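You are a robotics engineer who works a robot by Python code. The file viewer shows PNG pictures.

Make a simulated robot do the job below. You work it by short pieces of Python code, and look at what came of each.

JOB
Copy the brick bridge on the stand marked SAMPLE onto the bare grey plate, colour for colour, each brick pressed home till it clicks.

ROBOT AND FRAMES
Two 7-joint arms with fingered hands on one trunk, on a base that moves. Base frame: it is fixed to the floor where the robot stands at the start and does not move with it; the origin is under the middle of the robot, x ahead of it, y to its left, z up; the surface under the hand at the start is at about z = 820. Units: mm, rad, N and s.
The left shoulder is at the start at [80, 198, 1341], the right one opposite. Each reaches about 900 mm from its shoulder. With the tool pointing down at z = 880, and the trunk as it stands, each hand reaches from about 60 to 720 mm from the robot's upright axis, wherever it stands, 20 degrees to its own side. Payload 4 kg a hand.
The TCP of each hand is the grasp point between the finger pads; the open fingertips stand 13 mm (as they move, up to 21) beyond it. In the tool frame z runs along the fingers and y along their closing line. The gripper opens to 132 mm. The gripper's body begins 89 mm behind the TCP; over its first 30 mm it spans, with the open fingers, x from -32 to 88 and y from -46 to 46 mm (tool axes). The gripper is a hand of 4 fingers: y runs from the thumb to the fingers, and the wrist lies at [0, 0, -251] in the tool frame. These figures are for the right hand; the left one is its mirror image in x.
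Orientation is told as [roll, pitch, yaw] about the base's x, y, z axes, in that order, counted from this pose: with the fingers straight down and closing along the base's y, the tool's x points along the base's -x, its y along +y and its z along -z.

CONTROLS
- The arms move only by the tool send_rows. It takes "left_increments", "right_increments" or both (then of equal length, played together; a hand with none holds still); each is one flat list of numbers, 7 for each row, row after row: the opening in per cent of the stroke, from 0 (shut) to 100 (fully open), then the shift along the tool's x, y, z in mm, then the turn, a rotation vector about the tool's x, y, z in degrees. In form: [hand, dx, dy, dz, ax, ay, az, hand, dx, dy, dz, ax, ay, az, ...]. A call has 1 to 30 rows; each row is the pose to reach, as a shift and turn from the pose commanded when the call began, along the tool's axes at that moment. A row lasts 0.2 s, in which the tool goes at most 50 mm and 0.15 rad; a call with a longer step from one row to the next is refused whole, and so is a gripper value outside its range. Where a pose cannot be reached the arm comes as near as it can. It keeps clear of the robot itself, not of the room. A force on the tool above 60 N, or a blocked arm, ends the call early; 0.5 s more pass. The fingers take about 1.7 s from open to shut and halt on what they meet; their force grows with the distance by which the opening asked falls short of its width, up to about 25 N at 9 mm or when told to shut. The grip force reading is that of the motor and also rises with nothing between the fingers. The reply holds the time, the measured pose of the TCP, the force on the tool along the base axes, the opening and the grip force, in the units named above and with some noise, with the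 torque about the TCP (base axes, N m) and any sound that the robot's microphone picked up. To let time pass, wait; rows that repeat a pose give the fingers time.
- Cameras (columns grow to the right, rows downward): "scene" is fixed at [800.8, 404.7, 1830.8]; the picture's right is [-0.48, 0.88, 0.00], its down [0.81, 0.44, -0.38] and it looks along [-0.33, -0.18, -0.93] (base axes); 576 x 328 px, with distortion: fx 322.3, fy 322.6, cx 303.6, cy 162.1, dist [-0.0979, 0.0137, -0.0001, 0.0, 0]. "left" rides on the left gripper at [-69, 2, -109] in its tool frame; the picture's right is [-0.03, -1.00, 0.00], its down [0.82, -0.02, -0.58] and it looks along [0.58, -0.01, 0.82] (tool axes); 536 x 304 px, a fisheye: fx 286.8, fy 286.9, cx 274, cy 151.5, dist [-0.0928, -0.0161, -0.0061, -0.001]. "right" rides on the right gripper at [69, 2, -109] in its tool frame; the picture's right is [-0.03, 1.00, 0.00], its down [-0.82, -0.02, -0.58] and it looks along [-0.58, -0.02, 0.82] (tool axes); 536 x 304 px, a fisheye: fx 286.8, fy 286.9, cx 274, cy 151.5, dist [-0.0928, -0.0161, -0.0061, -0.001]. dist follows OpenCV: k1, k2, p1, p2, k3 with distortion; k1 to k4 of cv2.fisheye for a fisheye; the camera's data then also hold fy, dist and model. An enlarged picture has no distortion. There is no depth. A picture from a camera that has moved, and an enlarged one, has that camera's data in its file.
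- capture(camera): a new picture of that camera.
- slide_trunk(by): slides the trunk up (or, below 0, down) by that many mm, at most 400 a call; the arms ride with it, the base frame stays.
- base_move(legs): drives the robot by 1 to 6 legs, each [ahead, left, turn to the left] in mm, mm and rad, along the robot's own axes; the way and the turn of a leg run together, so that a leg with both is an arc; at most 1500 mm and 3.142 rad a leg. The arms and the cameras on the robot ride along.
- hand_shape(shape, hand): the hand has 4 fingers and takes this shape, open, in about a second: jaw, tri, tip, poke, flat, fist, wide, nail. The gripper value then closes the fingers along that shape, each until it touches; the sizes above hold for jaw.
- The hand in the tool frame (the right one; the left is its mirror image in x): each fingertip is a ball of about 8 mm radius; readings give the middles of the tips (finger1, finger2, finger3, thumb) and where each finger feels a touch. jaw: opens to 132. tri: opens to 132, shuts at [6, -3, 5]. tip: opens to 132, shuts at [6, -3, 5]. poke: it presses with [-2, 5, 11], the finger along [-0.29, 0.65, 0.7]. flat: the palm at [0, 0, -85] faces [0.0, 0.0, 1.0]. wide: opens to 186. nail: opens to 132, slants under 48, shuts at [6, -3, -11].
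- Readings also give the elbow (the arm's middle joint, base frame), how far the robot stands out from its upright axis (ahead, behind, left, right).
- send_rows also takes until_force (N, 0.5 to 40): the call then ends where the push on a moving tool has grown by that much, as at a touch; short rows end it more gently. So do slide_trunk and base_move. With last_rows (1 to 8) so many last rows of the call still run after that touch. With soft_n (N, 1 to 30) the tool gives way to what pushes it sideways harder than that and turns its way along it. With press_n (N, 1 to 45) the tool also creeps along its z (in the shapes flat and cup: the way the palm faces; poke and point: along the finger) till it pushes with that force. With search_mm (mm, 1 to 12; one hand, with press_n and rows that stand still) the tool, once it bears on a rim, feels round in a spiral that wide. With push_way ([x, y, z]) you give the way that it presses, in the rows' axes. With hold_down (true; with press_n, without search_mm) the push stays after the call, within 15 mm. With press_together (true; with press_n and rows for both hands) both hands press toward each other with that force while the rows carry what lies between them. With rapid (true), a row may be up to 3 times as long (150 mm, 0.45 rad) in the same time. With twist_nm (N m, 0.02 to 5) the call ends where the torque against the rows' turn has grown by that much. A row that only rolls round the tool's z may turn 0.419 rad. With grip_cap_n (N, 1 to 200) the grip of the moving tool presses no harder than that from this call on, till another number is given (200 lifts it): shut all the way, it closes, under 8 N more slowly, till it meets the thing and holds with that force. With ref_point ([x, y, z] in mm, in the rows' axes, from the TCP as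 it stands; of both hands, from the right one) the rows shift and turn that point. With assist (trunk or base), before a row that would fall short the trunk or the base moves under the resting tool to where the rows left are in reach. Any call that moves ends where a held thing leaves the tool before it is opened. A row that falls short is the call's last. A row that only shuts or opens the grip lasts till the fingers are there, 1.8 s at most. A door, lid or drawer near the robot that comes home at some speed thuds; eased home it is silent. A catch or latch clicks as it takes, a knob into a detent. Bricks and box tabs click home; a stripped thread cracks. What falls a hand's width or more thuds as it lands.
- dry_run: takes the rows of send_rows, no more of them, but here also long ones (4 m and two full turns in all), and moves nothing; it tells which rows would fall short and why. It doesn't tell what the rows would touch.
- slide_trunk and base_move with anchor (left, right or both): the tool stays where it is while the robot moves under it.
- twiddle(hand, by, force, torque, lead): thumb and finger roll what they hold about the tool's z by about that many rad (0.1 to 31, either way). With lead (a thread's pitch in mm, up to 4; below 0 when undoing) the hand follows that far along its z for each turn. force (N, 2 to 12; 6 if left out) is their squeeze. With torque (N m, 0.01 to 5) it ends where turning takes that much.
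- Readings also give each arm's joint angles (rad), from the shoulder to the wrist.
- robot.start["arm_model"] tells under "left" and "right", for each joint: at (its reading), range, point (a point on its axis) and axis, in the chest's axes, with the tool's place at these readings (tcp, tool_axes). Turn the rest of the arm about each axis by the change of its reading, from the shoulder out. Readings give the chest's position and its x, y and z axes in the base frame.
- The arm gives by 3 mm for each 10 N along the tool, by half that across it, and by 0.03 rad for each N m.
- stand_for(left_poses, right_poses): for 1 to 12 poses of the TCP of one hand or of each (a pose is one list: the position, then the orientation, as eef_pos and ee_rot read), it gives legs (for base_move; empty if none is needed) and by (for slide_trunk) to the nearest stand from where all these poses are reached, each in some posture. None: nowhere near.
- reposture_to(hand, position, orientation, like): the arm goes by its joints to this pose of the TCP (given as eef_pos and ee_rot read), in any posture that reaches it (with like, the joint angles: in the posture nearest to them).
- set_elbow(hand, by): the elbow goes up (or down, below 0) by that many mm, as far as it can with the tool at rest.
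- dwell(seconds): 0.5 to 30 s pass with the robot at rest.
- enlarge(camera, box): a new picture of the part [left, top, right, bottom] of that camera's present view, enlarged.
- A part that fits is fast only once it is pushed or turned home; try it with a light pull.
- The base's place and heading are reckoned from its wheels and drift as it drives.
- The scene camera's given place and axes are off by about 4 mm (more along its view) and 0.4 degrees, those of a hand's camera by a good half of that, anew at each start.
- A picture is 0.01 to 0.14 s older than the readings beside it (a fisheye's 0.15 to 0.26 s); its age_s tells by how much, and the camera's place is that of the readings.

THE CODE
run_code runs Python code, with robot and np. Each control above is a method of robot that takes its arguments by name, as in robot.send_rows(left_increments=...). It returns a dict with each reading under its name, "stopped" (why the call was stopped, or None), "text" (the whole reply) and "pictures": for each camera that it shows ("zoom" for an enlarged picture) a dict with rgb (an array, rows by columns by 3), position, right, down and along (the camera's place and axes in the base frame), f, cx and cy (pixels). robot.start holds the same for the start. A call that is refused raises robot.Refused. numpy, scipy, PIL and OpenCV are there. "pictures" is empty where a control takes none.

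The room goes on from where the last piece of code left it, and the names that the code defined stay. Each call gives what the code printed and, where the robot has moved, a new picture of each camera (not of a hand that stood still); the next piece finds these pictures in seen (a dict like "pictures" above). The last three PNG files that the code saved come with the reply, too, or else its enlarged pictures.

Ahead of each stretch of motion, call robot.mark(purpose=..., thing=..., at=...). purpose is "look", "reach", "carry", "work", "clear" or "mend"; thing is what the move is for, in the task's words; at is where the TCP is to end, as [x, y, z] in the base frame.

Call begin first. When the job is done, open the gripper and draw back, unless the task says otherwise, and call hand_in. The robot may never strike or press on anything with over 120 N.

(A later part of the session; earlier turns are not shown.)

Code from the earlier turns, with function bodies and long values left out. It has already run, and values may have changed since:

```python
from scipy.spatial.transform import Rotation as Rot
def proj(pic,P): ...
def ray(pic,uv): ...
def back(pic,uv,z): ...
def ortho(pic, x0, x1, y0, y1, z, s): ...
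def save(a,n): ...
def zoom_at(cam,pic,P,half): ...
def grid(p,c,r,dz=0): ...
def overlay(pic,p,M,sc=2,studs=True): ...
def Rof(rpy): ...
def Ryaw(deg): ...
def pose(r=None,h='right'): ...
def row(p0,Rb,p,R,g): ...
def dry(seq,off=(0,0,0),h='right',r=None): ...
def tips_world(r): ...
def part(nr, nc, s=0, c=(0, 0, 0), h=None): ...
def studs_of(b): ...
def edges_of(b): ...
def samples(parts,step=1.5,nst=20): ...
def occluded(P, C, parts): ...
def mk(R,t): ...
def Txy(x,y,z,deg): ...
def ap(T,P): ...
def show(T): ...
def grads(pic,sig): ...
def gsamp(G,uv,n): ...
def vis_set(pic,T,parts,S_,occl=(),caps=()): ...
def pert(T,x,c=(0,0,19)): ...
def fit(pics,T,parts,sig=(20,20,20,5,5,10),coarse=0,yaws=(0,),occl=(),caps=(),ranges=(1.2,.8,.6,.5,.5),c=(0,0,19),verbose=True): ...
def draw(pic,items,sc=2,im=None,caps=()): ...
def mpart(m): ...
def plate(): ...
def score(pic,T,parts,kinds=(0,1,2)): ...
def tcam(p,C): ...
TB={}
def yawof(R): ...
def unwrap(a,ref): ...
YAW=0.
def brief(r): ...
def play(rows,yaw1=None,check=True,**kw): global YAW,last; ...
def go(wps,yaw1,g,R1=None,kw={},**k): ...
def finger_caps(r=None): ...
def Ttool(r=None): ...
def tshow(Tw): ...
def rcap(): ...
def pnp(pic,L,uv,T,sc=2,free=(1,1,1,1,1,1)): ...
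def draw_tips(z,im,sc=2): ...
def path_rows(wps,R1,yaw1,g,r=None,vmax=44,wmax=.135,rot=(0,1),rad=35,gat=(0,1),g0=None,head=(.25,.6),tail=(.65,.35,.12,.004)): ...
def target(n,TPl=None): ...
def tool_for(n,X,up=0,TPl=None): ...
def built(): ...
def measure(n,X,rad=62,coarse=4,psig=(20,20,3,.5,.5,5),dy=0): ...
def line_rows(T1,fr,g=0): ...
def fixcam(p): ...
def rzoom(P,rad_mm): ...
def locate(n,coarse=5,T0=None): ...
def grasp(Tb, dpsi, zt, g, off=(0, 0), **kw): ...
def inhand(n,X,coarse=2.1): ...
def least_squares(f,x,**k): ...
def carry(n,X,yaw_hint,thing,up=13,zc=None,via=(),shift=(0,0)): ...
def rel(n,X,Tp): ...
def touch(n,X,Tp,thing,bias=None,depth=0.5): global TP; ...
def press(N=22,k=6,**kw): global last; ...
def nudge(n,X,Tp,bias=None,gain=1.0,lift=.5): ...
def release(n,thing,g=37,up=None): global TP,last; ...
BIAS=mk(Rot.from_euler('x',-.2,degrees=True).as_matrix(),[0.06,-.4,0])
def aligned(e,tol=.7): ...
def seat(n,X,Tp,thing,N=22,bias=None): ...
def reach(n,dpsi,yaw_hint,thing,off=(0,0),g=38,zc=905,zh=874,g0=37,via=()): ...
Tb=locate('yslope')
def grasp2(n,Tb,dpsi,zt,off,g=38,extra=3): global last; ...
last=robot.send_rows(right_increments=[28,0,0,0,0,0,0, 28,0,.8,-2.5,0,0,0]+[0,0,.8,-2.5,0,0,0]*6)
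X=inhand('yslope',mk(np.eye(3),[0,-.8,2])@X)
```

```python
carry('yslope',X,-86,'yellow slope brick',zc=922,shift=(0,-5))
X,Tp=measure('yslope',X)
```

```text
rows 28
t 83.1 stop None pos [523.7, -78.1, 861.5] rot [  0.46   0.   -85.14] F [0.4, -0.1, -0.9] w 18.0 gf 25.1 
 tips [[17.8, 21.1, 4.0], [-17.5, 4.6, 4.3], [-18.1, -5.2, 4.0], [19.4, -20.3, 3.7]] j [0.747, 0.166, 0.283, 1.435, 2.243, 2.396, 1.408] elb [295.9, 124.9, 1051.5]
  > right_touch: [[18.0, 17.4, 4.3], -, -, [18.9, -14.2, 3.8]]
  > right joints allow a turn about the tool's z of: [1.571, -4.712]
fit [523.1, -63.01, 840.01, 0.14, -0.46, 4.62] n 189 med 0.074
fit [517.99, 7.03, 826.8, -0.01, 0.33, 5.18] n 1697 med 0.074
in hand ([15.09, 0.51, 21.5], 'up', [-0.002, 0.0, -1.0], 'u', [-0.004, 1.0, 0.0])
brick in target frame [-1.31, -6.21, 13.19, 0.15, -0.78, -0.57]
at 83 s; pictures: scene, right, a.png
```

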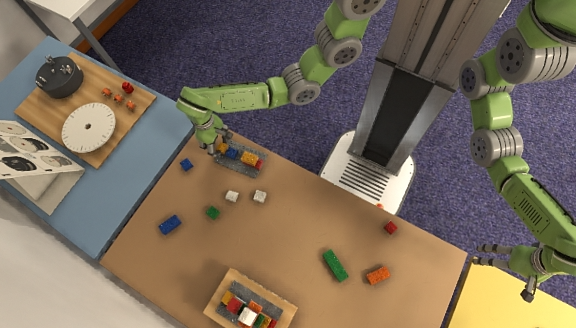

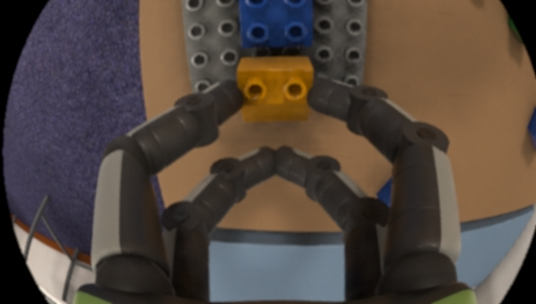

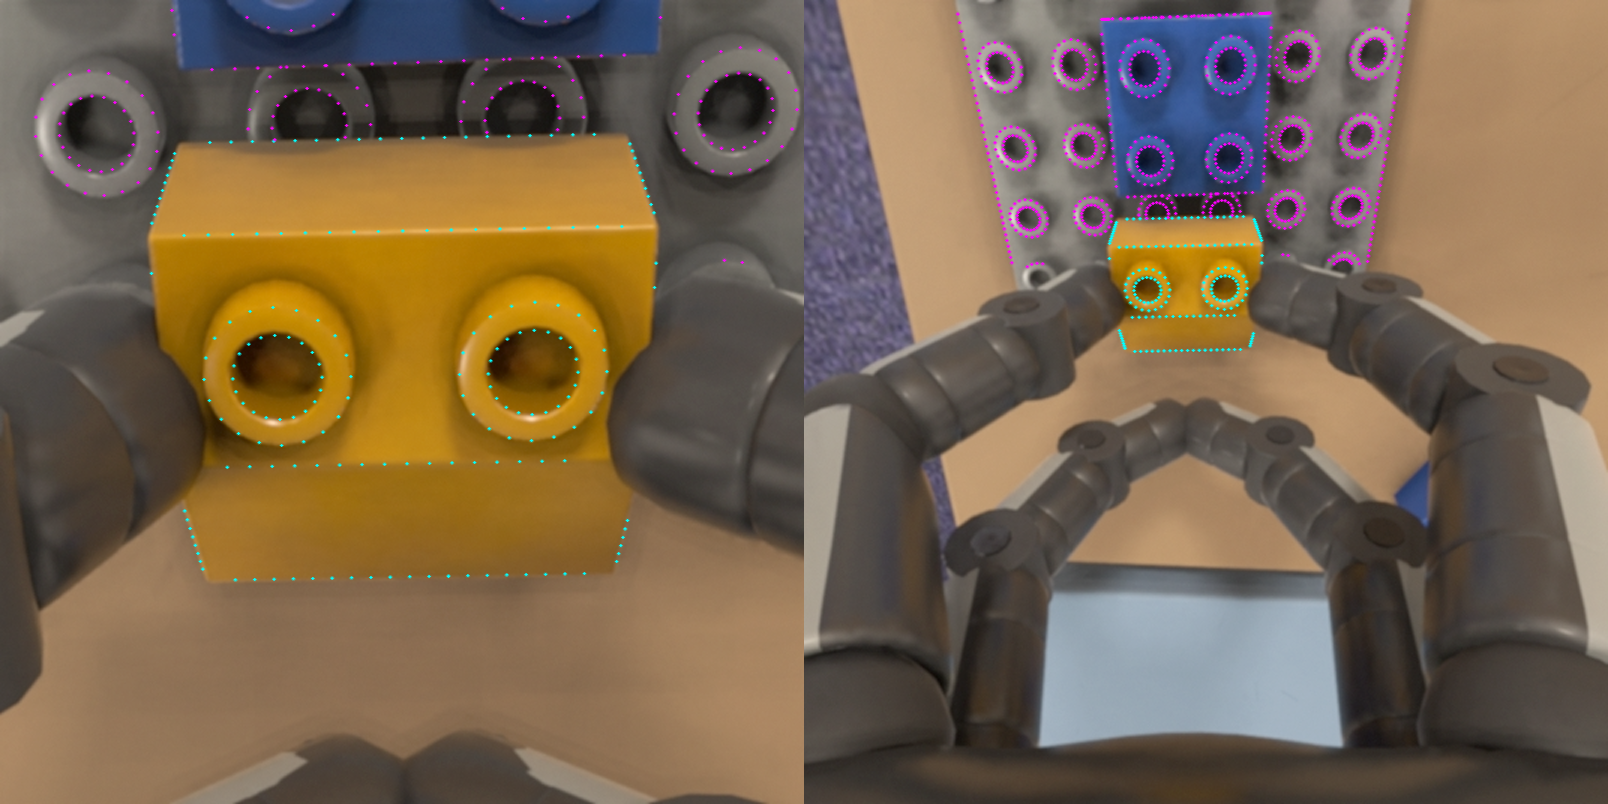

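```python
X,Tp=seat('yslope',X,Tp,'yellow slope brick',N=22,bias=Txy(0,-.15,0,0)@BIAS)
```

```text
t 85.2 stop stopped in row 8 (right hand): the force on the tool changed by as much as was asked; the commanded pose now lies on the row's line, as far along as the tool got pos [524.5, -74.7, 850.2] rot [-6.000e-02 -6.000e-02 -8.468e+01] F [-0.3, 0.1, -0.1] w 18.4 gf 25.0 
 tips [[17.8, 21.1, 4.0], [-17.5, 4.6, 4.3], [-18.1, -5.2, 4.0], [19.5, -19.8, 3.8]] j [0.731, 0.166, 0.26, 1.429, 2.264, 2.353, 1.442] elb [298.0, 125.1, 1048.1]
  > right_touch: [[18.3, 16.9, 3.8], -, -, [18.9, -14.9, 4.0]]
  > right joints allow a turn about the tool's z of: [1.571, -4.538]
  > stopped in row 8 (right hand): the force on the tool changed by as much as was asked; the commanded pose now lies on the row's line, as far along as the tool got
fit [523.63, -59.75, 829.32, -1.25, 0.04, 5.03] n 169 med 0.073
fit [517.83, 4.12, 825.95, -0.02, 0.27, 5.12] n 1683 med 0.051
in hand ([14.99, 0.54, 20.86], 'up', [0.021, -0.0, -1.0], 'u', [-0.005, 1.0, -0.0])
brick in target frame [0.05, -0.13, 3.35, -1.23, -0.24, -0.09]
t 86.7 stop None pos [523.2, -74.1, 845.3] rot [  0.34  -0.17 -84.57] F [-4.7, 0.9, 21.9] w 19.1 gf 24.8 
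 tips [[17.6, 21.1, 3.0], [-17.5, 4.6, 4.3], [-18.1, -5.2, 4.0], [19.0, -20.3, 4.7]] j [0.735, 0.183, 0.237, 1.41, 2.299, 2.313, 1.466] elb [299.4, 126.8, 1050.3]
  > right_mean force: [-2.99, -0.09, 14.69]
  > right_touch: [[18.8, 16.8, 3.2], -, -, [19.4, -15.3, 4.0]]
  > right joints allow a turn about the tool's z of: [1.396, -4.538]
  > heard: click
fit [522.1, -59.09, 825.86, -0.6, 0.29, 5.14] n 167 med 0.057
fit [516.25, 4.92, 825.72, -0.1, 0.23, 5.17] n 1656 med 0.074
in hand ([15.1, 0.21, 19.4], 'up', [0.007, 0.011, -1.0], 'u', [-0.005, 1.0, 0.011])
brick in target frame [0.05, -0.28, 0.03, -0.5, 0.06, -0.02]
CLICK
at 87 s; pictures: scene, right, a.png
```

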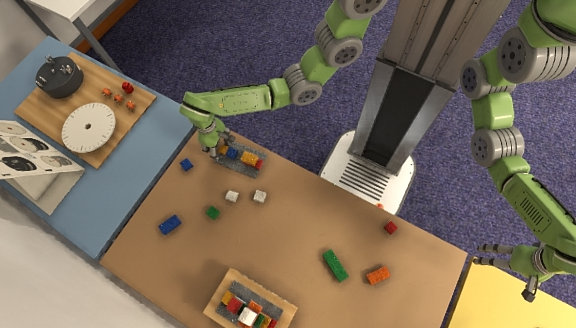

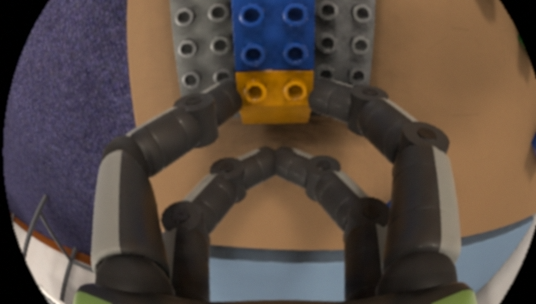

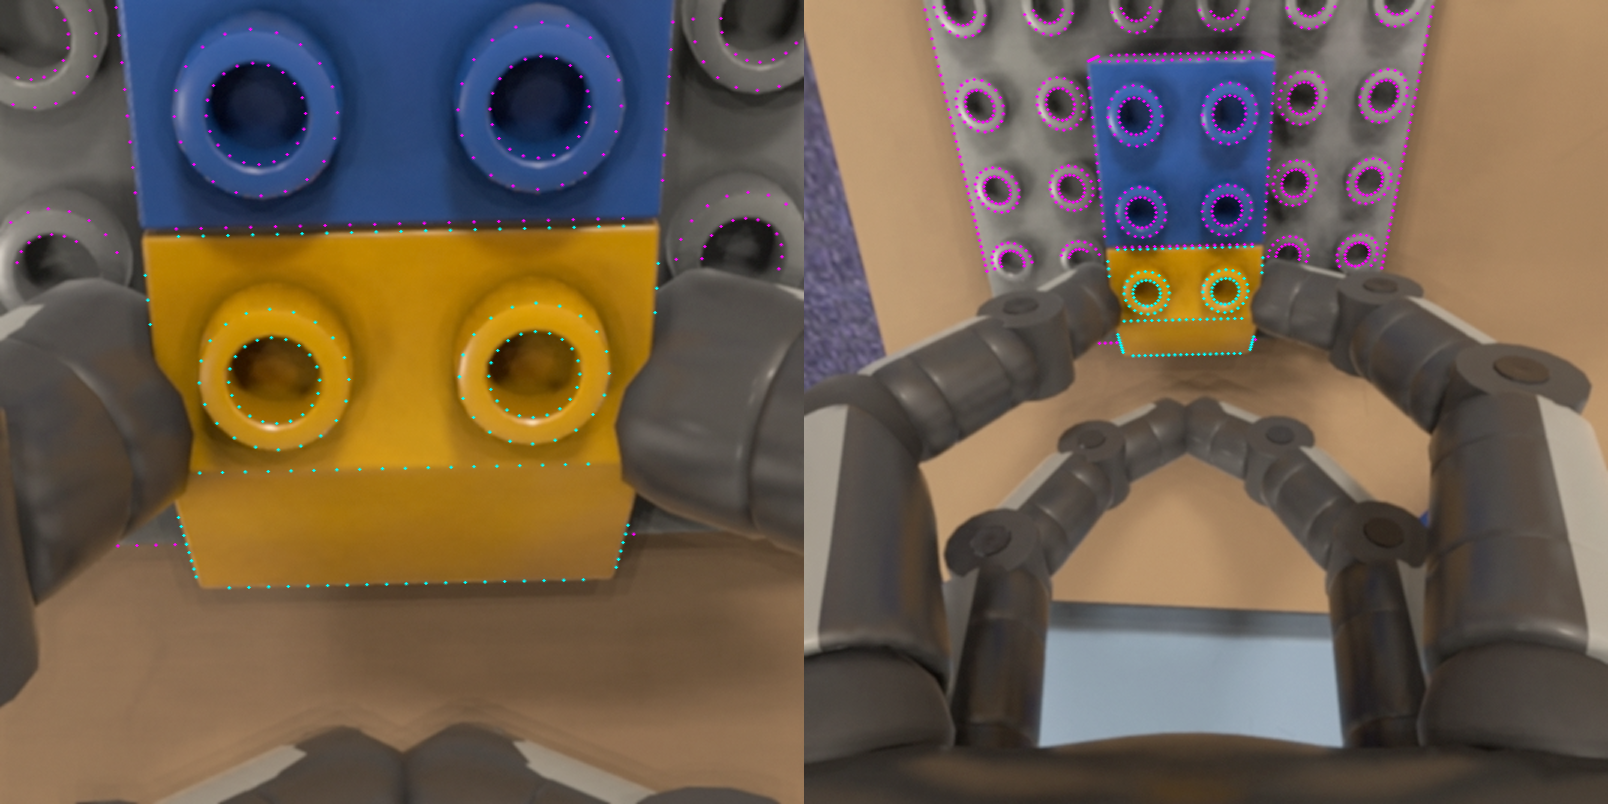

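```python
release('yslope','yellow slope brick',up=11.2)
reach('white22',-90,-80,'white 2x2 brick',off=(18.5,-.5),zc=905)
Tb=locate('white22')
```

```text
t 88.6 stop None pos [526.5, -74.6, 845.5] rot [  0.    -0.17 -84.74] F [-0.3, 0.0, 0.3] w 49.1 gf 0.0 
 tips [[17.8, 33.2, 5.3], [-18.2, 32.5, 4.9], [-17.7, -32.0, 6.2], [19.3, -32.9, 5.7]] j [0.731, 0.169, 0.251, 1.424, 2.278, 2.334, 1.457] elb [298.7, 128.4, 1048.3]
  > right joints allow a turn about the tool's z of: [1.571, -4.538]
rows 11
t 91.1 stop None pos [607.0, 114.3, 875.3] rot [  0.17  -0.17 -78.84] F [0.9, 0.5, -0.8] w 49.2 gf 0.0 
 tips [[17.8, 33.2, 5.3], [-18.2, 32.5, 4.9], [-17.7, -32.0, 6.2], [18.9, -31.6, 5.4]] j [0.243, 0.133, 0.26, 1.557, 2.128, 2.539, 1.693] elb [317.1, 187.0, 1045.2]
  > right joints allow a turn about the tool's z of: [1.222, -4.887]
fit [604.79, 133.34, 819.37, -0.05, 0.07, 11.52] n 265 med 0.074
moved by [ 0.1 -0.2 -0.6] in tool ([19.27, 1.35, 55.87], 'up', [-0.002, 0.004, -1.0], 'u', [0.006, 1.0, 0.004])
at 91 s; pictures: scene, right, a.png
```

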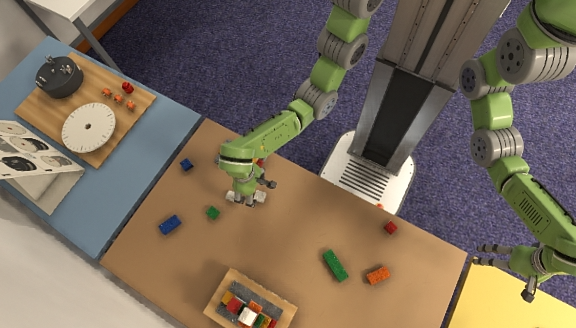

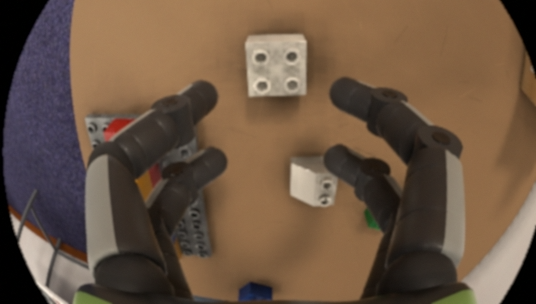

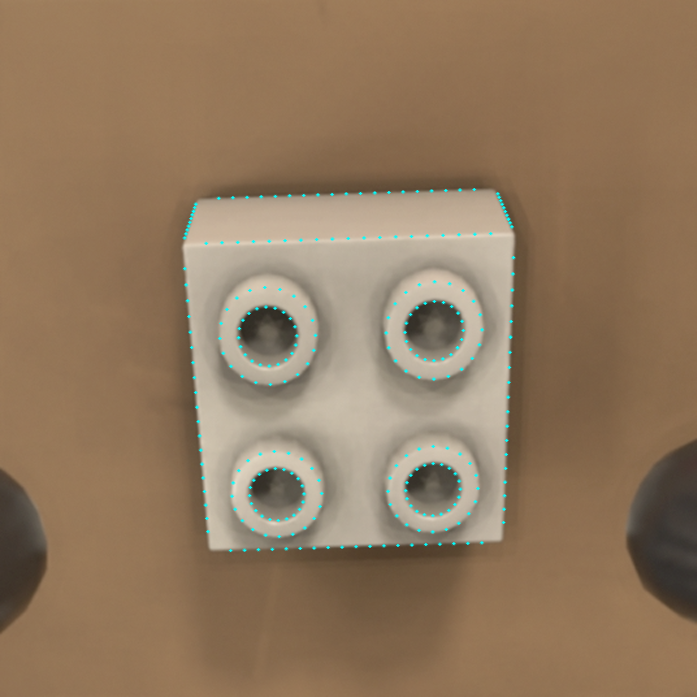

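```python
def grasp(Tb,dpsi,zt,g,off=(0,0),extra=0,**kw):
    a=unwrap(show(Tb)[5]+dpsi,YAW); R=Ryaw(a); q=Tb[:3,3]-R@np.array([off[0],off[1],zt])
    rows=line_rows(mk(R,q),[(.45,.15),(.9,.48),(1,.78),(1,.95),(1,1)],g); rows+=[(q,R,0)]*(1+extra)
    play(rows,a,**kw); return np.linalg.inv(Ttool())@Tb
def held_ok(X,off,k=2):
    t=str(last.get('right_touch')); return last['right_gripper_force']>12 and abs(X[0,3]-off)<3 and abs(X[2,2])>.997
X=grasp(Tb,-90,21,38,off=(19.2,-.3),extra=4); X=inhand('white22',X)
if held_ok(X,18.5):
    carry('white22',X,-86,'white 2x2 brick',zc=915); X,Tp=measure('white22',X)
```

```text
t 94.7 stop None pos [608.8, 116.9, 838.2] rot [ 0.00e+00 -6.00e-02 -7.85e+01] F [-0.3, 0.6, -0.5] w 16.8 gf 24.8 
 tips [[17.7, 21.8, 4.8], [-18.2, 6.3, 5.6], [-18.1, -5.1, 4.1], [19.9, -20.9, 5.1]] j [0.243, 0.164, 0.162, 1.525, 2.269, 2.349, 1.826] elb [313.3, 189.2, 1043.5]
  > right_mean force: [0.06, -0.06, -0.03]
  > right_touch: [[17.9, 16.1, 5.2], -, -, [19.1, -15.7, 5.0]]
  > right joints allow a turn about the tool's z of: [1.047, -5.061]
fit [604.97, 135.39, 818.54, -0.61, -0.25, 11.21] n 255 med 0.051
in hand ([18.91, -0.07, 19.64], 'up', [0.01, -0.004, -1.0], 'u', [-0.005, 1.0, -0.004])
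rows 11
t 97.1 stop None pos [521.2, -46.3, 876.1] rot [ -0.52   0.8  -84.57] F [0.9, 0.5, -0.5] w 17.3 gf 25.1 
 tips [[18.3, 21.0, 4.9], [-17.7, 5.3, 4.4], [-18.1, -4.0, 4.8], [18.8, -18.9, 4.1]] j [0.689, 0.099, 0.326, 1.52, 2.105, 2.571, 1.319] elb [293.1, 139.6, 1049.2]
  > right_touch: [[18.5, 17.8, 5.4], -, -, [18.7, -15.6, 4.7]]
  > right joints allow a turn about the tool's z of: [1.745, -4.712]
fit [519.75, -27.13, 857.34, 0.62, 0.83, 4.96] n 253 med 0.051
fit [518.03, 4.54, 823.42, 0.14, 0.25, 5.0] n 1976 med 0.052
in hand ([18.96, 0.54, 19.02], 'up', [0.003, 0.005, -1.0], 'u', [-0.008, 1.0, 0.005])
brick in target frame [-1.2, 0.39, 14.8, 0.47, 0.58, -0.05]
at 97 s; pictures: scene, right, h.png, a.png
```

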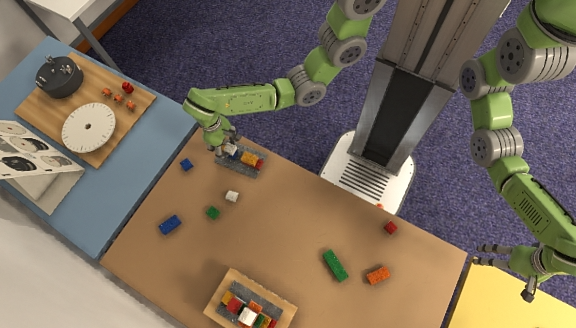

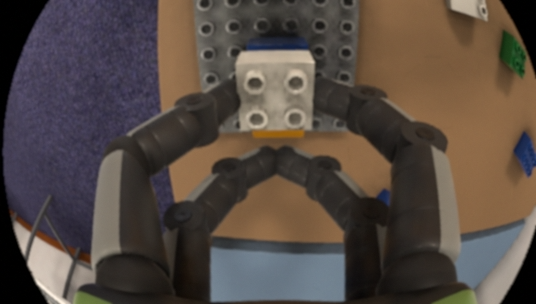

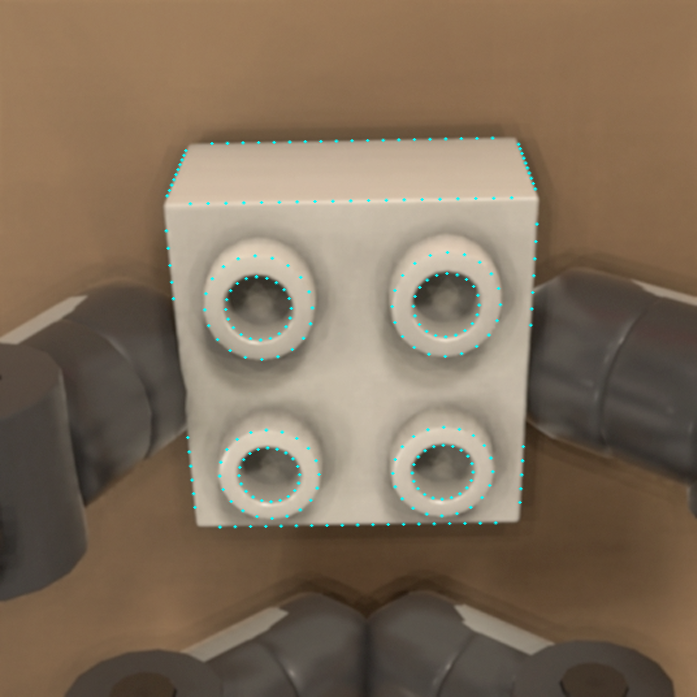

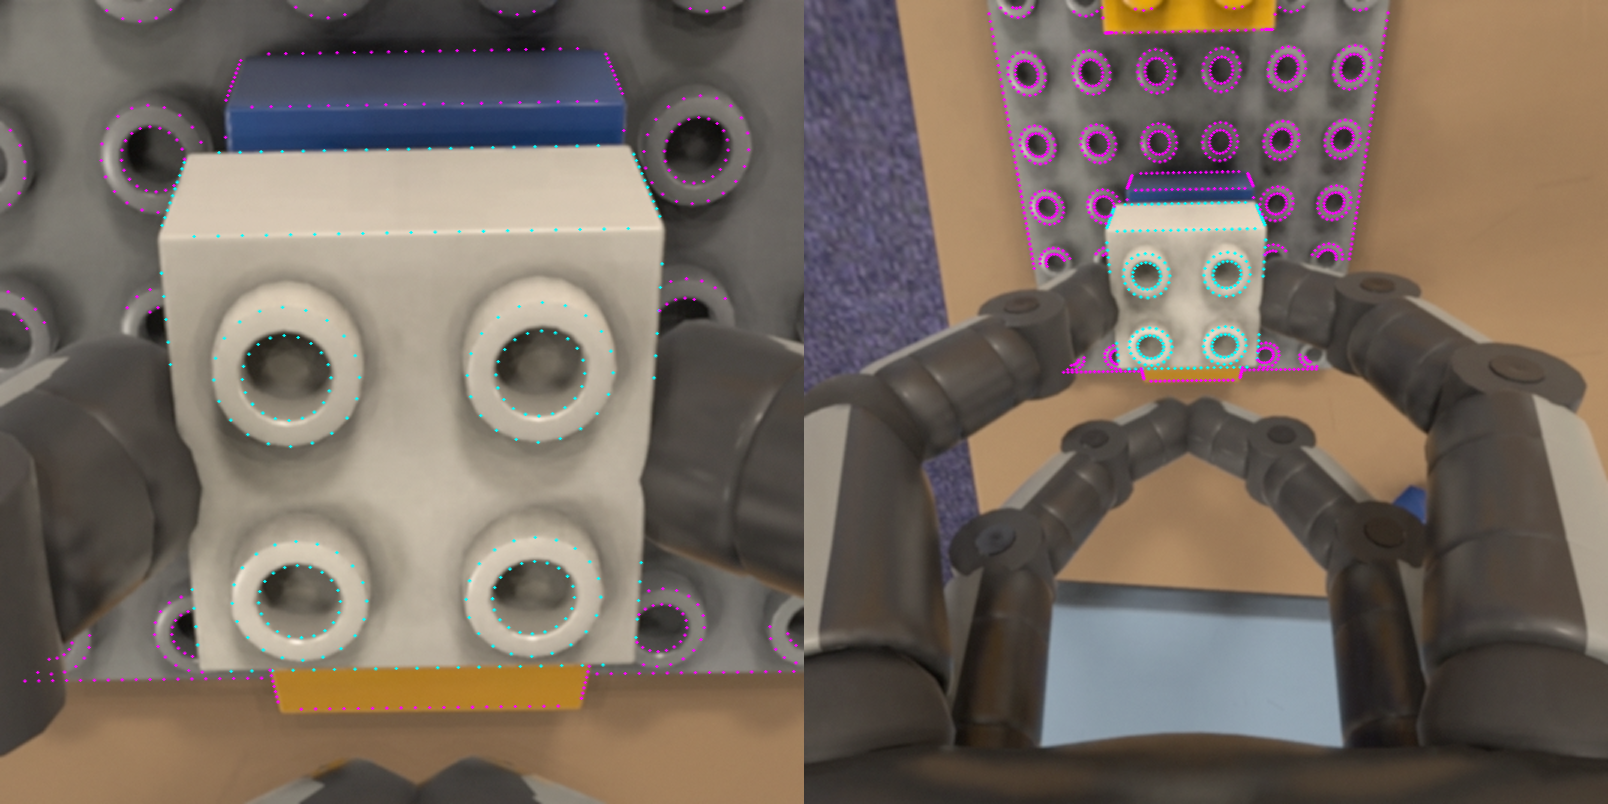

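```python
X,Tp=seat('white22',X,Tp,'white 2x2 brick',N=22)
```

```text
t 98.8 stop stopped in row 6 (right hand): the force on the tool changed by as much as was asked; the commanded pose now lies on the row's line, as far along as the tool got pos [521.3, -48.0, 867.1] rot [  0.17   0.23 -84.68] F [1.5, -0.7, 1.5] w 17.3 gf 24.9 
 tips [[17.6, 21.7, 3.9], [-17.7, 5.3, 4.4], [-18.1, -4.0, 4.8], [18.8, -18.9, 4.1]] j [0.691, 0.106, 0.288, 1.532, 2.162, 2.499, 1.374] elb [288.9, 142.4, 1048.7]
  > right_touch: [[17.8, 16.4, 3.9], -, -, [19.0, -15.4, 4.0]]
  > right joints allow a turn about the tool's z of: [1.571, -4.538]
  > stopped in row 6 (right hand): the force on the tool changed by as much as was asked; the commanded pose now lies on the row's line, as far along as the tool got
fit [520.14, -28.96, 848.19, 0.43, 0.08, 4.83] n 251 med 0.051
fit [518.26, 4.98, 825.4, 0.27, 0.13, 4.91] n 2091 med 0.074
in hand ([18.99, 0.55, 18.98], 'up', [-0.003, 0.004, -1.0], 'u', [-0.009, 1.0, 0.004])
brick in target frame [-1.08, -1.87, 3.75, 0.16, -0.05, -0.08]
nudge [ 1.04  1.7  -3.63]
t 100.5 stop stopped in row 6 (right hand): the force on the tool changed by as much as was asked; the commanded pose now lies on the row's line, as far along as the tool got pos [523.7, -46.1, 866.2] rot [  0.29  -0.17 -84.63] F [0.8, 0.4, 2.0] w 17.3 gf 24.6 
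 tips [[17.6, 21.7, 3.9], [-17.7, 5.3, 4.4], [-18.1, -4.0, 4.8], [18.8, -18.9, 4.1]] j [0.682, 0.105, 0.283, 1.539, 2.169, 2.485, 1.393] elb [290.0, 145.5, 1046.6]
  > right_touch: [[17.6, 16.9, 2.9], -, -, [19.3, -14.9, 4.3]]
  > right joints allow a turn about the tool's z of: [1.571, -4.538]
  > stopped in row 6 (right hand): the force on the tool changed by as much as was asked; the commanded pose now lies on the row's line, as far along as the tool got
fit [522.45, -27.0, 847.27, 0.52, 0.12, 4.9] n 250 med 0.052
fit [519.57, 5.14, 825.45, 0.22, 0.15, 4.93] n 1956 med 0.051
in hand ([19.19, 0.45, 18.88], 'up', [-0.012, 0.007, -1.0], 'u', [-0.008, 1.0, 0.007])
brick in target frame [0.06, -0.18, 2.74, 0.31, -0.03, -0.03]
t 101.9 stop None pos [523.9, -46.4, 861.3] rot [ 5.200e-01 -6.000e-02 -8.451e+01] F [-3.8, -0.6, 22.2] w 18.5 gf 25.3 
 tips [[18.0, 20.8, 3.6], [-17.7, 5.3, 4.4], [-18.1, -4.0, 4.8], [18.7, -19.5, 4.4]] j [0.684, 0.122, 0.255, 1.527, 2.21, 2.44, 1.424] elb [290.5, 142.0, 1045.5]
  > right_mean force: [-2.55, 0.4, 14.5]
  > right_touch: [[18.2, 16.1, 3.7], -, -, [19.3, -15.3, 4.2]]
  > right joints allow a turn about the tool's z of: [1.571, -4.538]
  > heard: click
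fit [522.48, -27.33, 844.12, 0.2, 0.22, 4.92] n 253 med 0.051
fit [519.51, 4.85, 825.49, 0.28, 0.3, 4.98] n 2003 med 0.051
in hand ([19.14, 0.25, 17.17], 'up', [-0.004, 0.013, -1.0], 'u', [-0.01, 1.0, 0.013])
brick in target frame [0.06, -0.22, -0.41, -0.09, -0.09, -0.06]
CLICK
at 102 s; pictures: scene, right, a.png
```

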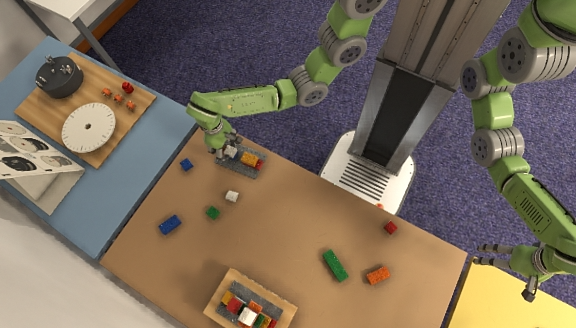

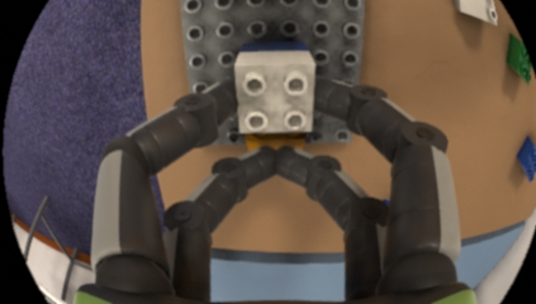

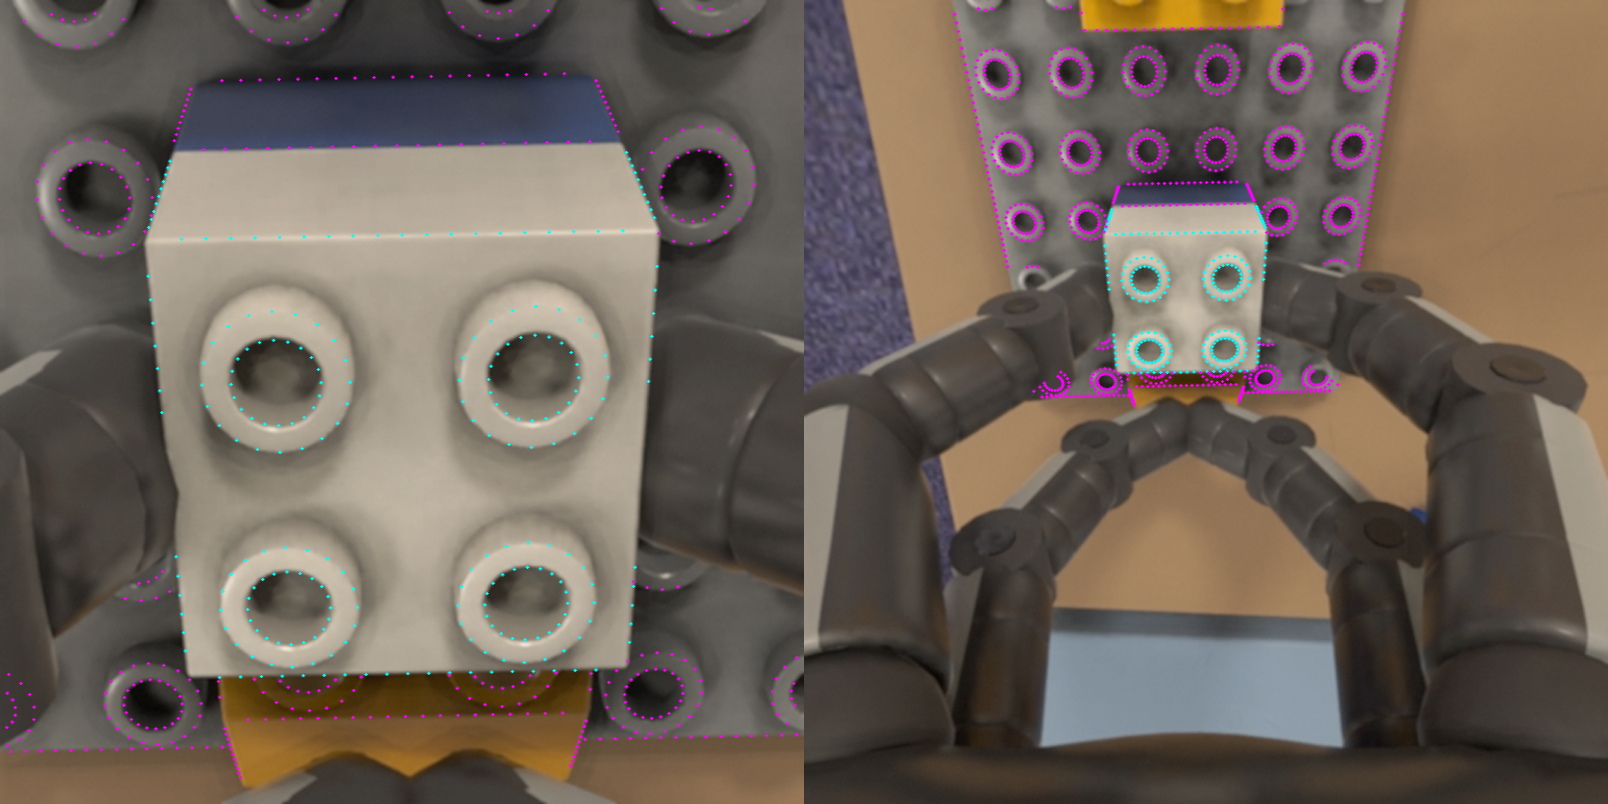

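```python
path_rows.__defaults__=path_rows.__defaults__[:-1]+((.62,.32,.11,.02,.002),)
BIAS=mk(Rot.from_euler('x',-.15,degrees=True).as_matrix(),[0.06,-.28,0])
release('white22','white 2x2 brick',up=11.3)
TB['g26']=Txy(*TB['g26'][:3,3],show(TB['g26'])[5]+180)
reach('g26',-90,60,'green 2x6 brick',off=(0,0),zc=912)
Tb=locate('g26')
```

```text
t 103.9 stop None pos [525.6, -44.5, 863.6] rot [  0.17  -0.17 -84.68] F [0.8, -0.4, -0.5] w 49.8 gf 0.1 
 tips [[18.6, 33.6, 4.8], [-18.2, 32.5, 4.8], [-17.8, -32.5, 4.6], [19.6, -33.2, 5.7]] j [0.679, 0.11, 0.269, 1.538, 2.187, 2.461, 1.414] elb [287.4, 141.1, 1043.7]
  > right joints allow a turn about the tool's z of: [1.571, -4.538]
rows 28
t 110.6 stop None pos [683.7, 442.4, 869.2] rot [-0.11  0.06 59.87] F [0.6, 0.3, -0.6] w 49.7 gf 0.1 
 tips [[18.6, 33.6, 4.8], [-18.4, 33.0, 6.1], [-17.7, -32.9, 4.7], [19.6, -33.2, 5.7]] j [-0.44, 0.497, 0.284, 0.937, 2.403, 2.129, 0.234] elb [402.0, 311.9, 1113.9]
  > right joints allow a turn about the tool's z of: [2.793, -3.316]
fit [686.92, 445.98, 816.87, -0.14, 0.31, 150.04] n 660 med 0.075
moved by [ 1.2  1.8 -3.1] in tool ([-4.77, -0.88, 52.33], 'up', [0.003, 0.003, -1.0], 'u', [0.003, 1.0, 0.003])
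at 111 s; pictures: scene, right, a.png
```

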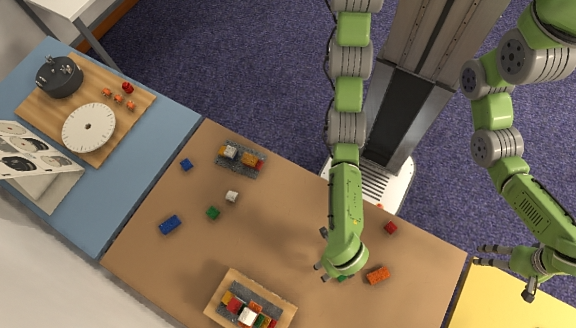

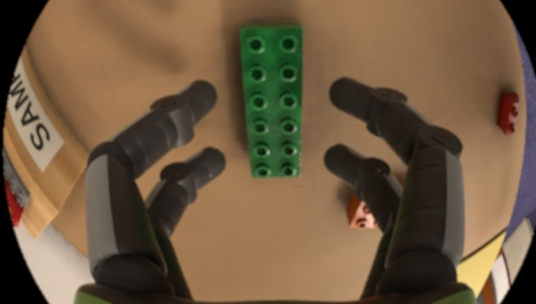

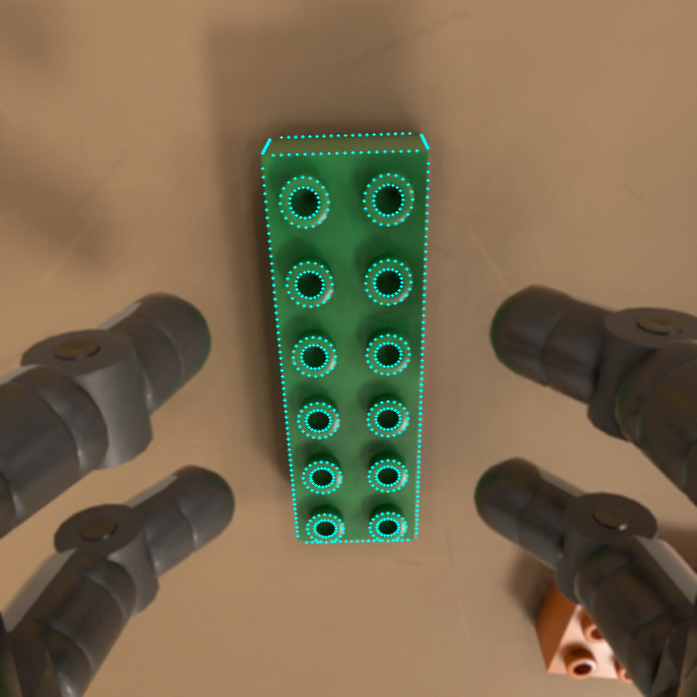

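```python
Tb[2,3]=818.2
X=grasp(Tb,-90,19.7,38,off=(.5,0),extra=1); X=inhand('g26',X)
if held_ok(X,0):
    carry('g26',X,-86,'green 2x6 brick',zc=928); X,Tp=measure('g26',X,rad=75)
```

```text
t 113.4 stop None pos [685.7, 448.3, 840.2] rot [ 0.23  0.11 59.93] F [-0.6, -0.5, -0.1] w 29.2 gf 24.6 
 tips [[18.6, 21.1, 3.9], [-18.2, 19.9, 4.1], [-18.3, -20.8, 4.7], [19.2, -20.2, 3.5]] j [-0.443, 0.56, 0.192, 0.867, 2.492, 1.983, 0.318] elb [407.6, 312.6, 1110.8]
  > right_mean force: [0.01, 0.04, -0.29]
  > right_touch: [[18.0, 15.9, 4.4], [-17.6, 15.4, 4.2], [-16.9, -16.3, 4.6], [18.7, -16.2, 3.7]]
  > right joints allow a turn about the tool's z of: [2.618, -3.316]
fit [685.76, 447.31, 819.54, -0.03, 0.3, 149.45] n 613 med 0.075
in hand ([0.79, -0.63, 20.66], 'up', [0.002, 0.009, -1.0], 'u', [-0.008, 1.0, 0.009])
rows 28
t 119.8 stop None pos [521.6, 1.4, 896.5] rot [  0.63   0.11 -84.45] F [0.3, 0.2, -1.0] w 29.2 gf 25.4 
 tips [[18.6, 21.1, 3.9], [-18.2, 19.9, 4.1], [-18.3, -20.8, 4.7], [19.2, -20.2, 3.5]] j [0.597, -0.066, 0.485, 1.599, 2.012, 2.69, 1.314] elb [275.3, 167.1, 1047.7]
  > right_touch: [[18.3, 15.8, 4.0], [-18.3, 16.2, 4.1], [-18.5, -16.3, 3.2], [19.5, -16.5, 4.8]]
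  > right joints allow a turn about the tool's z of: [1.745, -4.712]
fit [521.12, 2.12, 876.06, -0.17, 0.16, 4.97] n 619 med 0.075
fit [521.55, 5.44, 826.0, 0.12, 0.33, 5.12] n 1936 med 0.073
in hand ([0.73, -0.63, 20.43], 'up', [0.005, 0.014, -1.0], 'u', [-0.01, 1.0, 0.014])
brick in target frame [-1.01, -3.15, 11.66, -0.29, -0.17, -0.14]
at 120 s; pictures: scene, right, h.png, a.png
```

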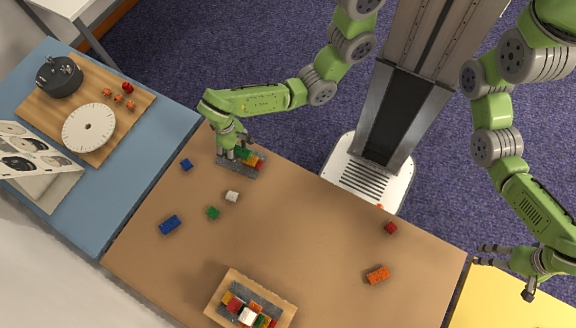

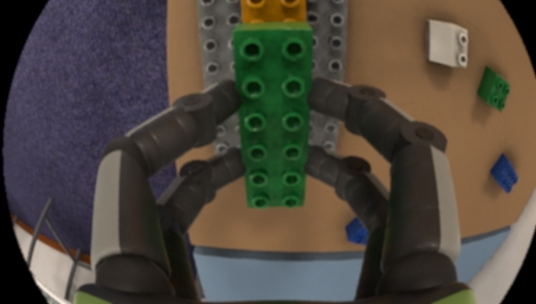

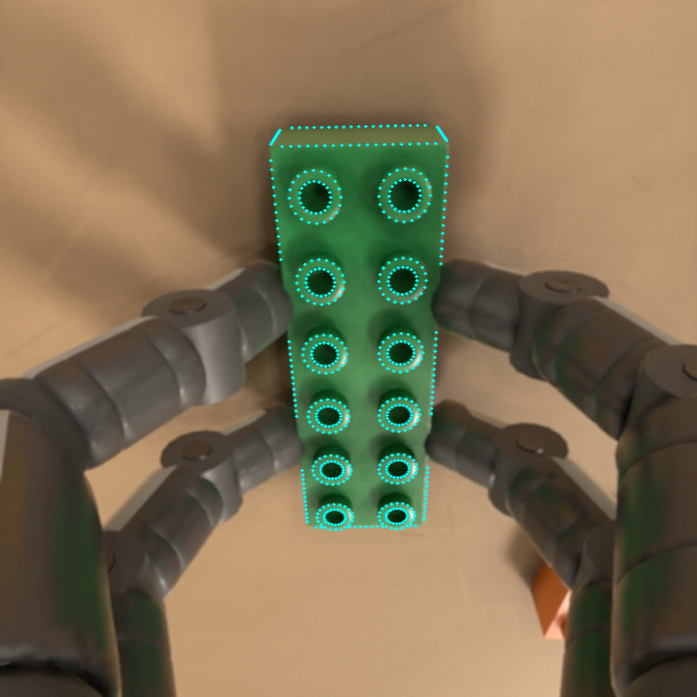

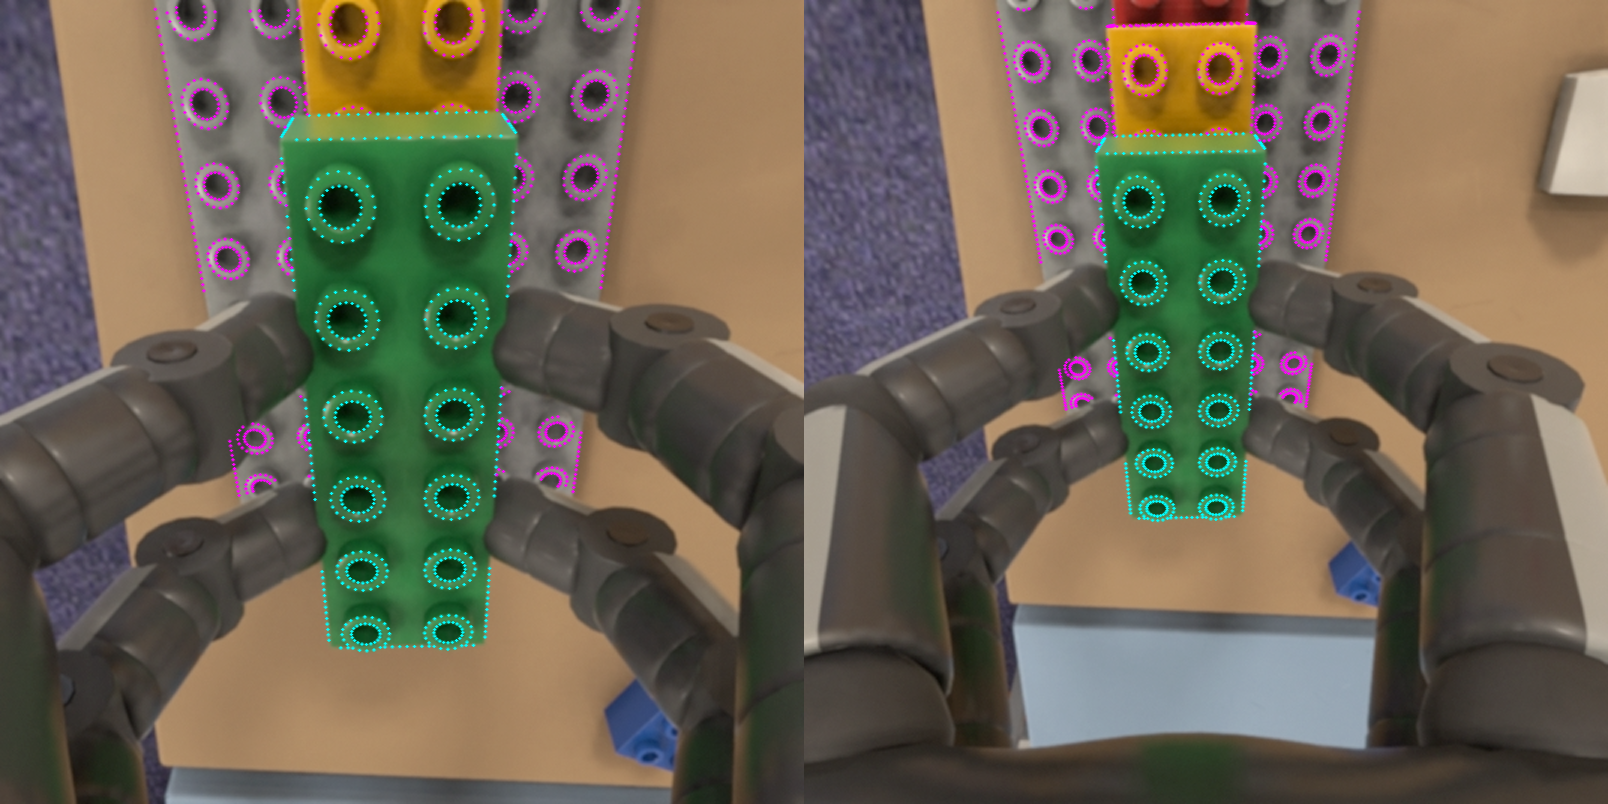

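```python
X,Tp=seat('g26',X,Tp,'green 2x6 brick',N=26)
```

```text
t 121.9 stop stopped in row 8 (right hand): the force on the tool changed by as much as was asked; the commanded pose now lies on the row's line, as far along as the tool got pos [522.1, 4.3, 886.3] rot [  0.63   0.11 -84.45] F [0.3, -0.3, -0.2] w 29.5 gf 24.7 
 tips [[18.6, 21.1, 3.9], [-18.2, 19.9, 4.1], [-18.8, -19.8, 4.3], [19.2, -20.2, 3.5]] j [0.59, -0.051, 0.44, 1.611, 2.054, 2.641, 1.363] elb [276.4, 167.3, 1046.6]
  > right_touch: [[17.3, 16.8, 4.6], [-17.8, 15.7, 4.0], [-17.8, -16.6, 4.4], [18.9, -14.5, 4.4]]
  > right joints allow a turn about the tool's z of: [1.745, -4.712]
  > stopped in row 8 (right hand): the force on the tool changed by as much as was asked; the commanded pose now lies on the row's line, as far along as the tool got
fit [521.65, 5.19, 866.07, 0.03, 0.06, 4.97] n 618 med 0.074
fit [521.42, 5.37, 824.55, 0.1, 0.31, 5.0] n 1847 med 0.051
in hand ([0.88, -0.58, 20.23], 'up', [0.002, 0.012, -1.0], 'u', [-0.01, 1.0, 0.012])
brick in target frame [-0.01, -0.14, 3.13, -0.07, -0.25, -0.03]
t 123.3 stop None pos [522.3, 2.8, 882.6] rot [  1.03  -0.29 -84.57] F [-4.9, -0.9, 24.2] w 30.0 gf 24.7 
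 tips [[17.3, 20.1, 5.0], [-18.2, 19.9, 4.1], [-18.2, -21.1, 4.0], [19.2, -20.2, 3.5]] j [0.588, -0.03, 0.396, 1.618, 2.096, 2.588, 1.407] elb [271.6, 165.4, 1042.2]
  > right_mean force: [-3.17, 0.1, 17.22]
  > right_touch: [[18.5, 16.2, 3.7], [-18.4, 15.6, 4.2], [-17.5, -15.7, 4.3], [19.5, -16.4, 3.3]]
  > right joints allow a turn about the tool's z of: [1.571, -4.712]
  > heard: click
fit [521.69, 3.66, 863.35, 0.03, 0.0, 4.77] n 626 med 0.074
fit [521.44, 3.87, 825.14, 0.11, 0.29, 4.82] n 1812 med 0.052
in hand ([1.01, -0.87, 19.24], 'up', [-0.005, 0.018, -1.0], 'u', [-0.011, 1.0, 0.018])
brick in target frame [0.04, -0.15, -0.19, -0.09, -0.29, -0.05]
CLICK
at 123 s; pictures: scene, right, a.png
```

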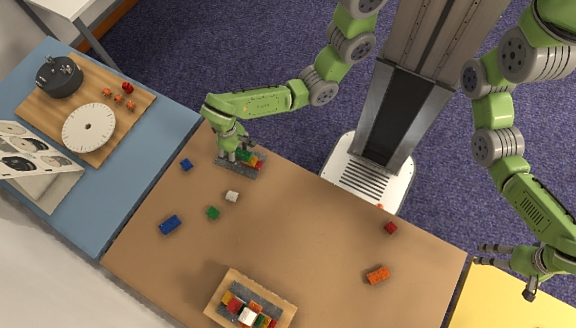

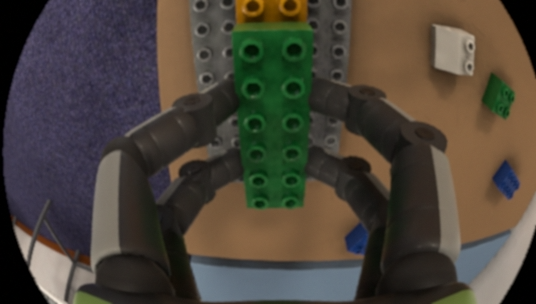

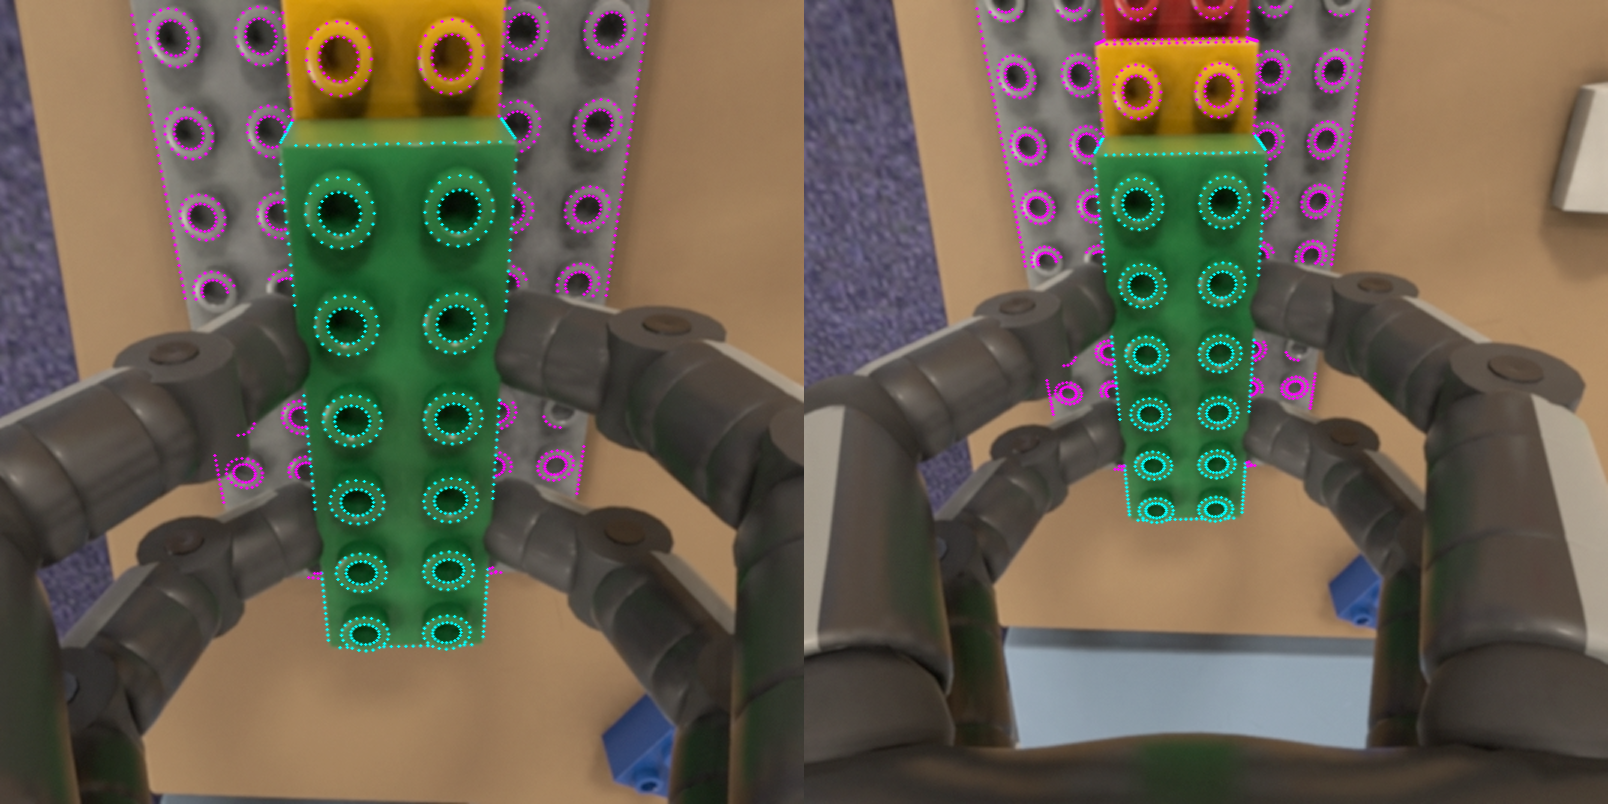

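```python
release('g26','green 2x6 brick',up=11.8)
reach('o24',0,-40,'orange 2x4 brick',off=(0,0),zc=930,zh=876)
Tb=locate('o24')
```

```text
t 125.5 stop None pos [522.7, 5.2, 882.6] rot [  0.69   0.17 -84.51] F [-0.4, -1.0, 0.1] w 48.2 gf 0.1 
 tips [[18.5, 31.7, 4.9], [-18.2, 33.1, 6.6], [-17.7, -33.1, 5.3], [19.0, -32.3, 4.7]] j [0.588, -0.038, 0.414, 1.614, 2.077, 2.613, 1.389] elb [273.4, 169.2, 1044.2]
  > right joints allow a turn about the tool's z of: [1.745, -4.712]
rows 20
t 130.4 stop None pos [652.7, 570.8, 872.7] rot [ -0.06  -0.06 -39.42] F [0.9, 1.0, -0.4] w 49.2 gf 0.1 
 tips [[17.8, 32.9, 5.1], [-18.2, 33.1, 6.6], [-17.7, -33.1, 5.3], [18.7, -33.1, 5.0]] j [-0.668, 0.834, -0.075, 0.867, 2.482, 1.99, 2.271] elb [409.5, 382.6, 1145.2]
  > right joints allow a turn about the tool's z of: [0.698, -5.411]
fit [653.56, 569.83, 818.14, -0.18, 0.04, -39.28] n 476 med 0.075
moved by [ 0.5 -0.7 -1.9] in tool ([-1.22, -0.15, 54.56], 'up', [-0.002, 0.002, -1.0], 'u', [-1.0, 0.002, 0.002])
at 130 s; pictures: scene, right, a.png
```

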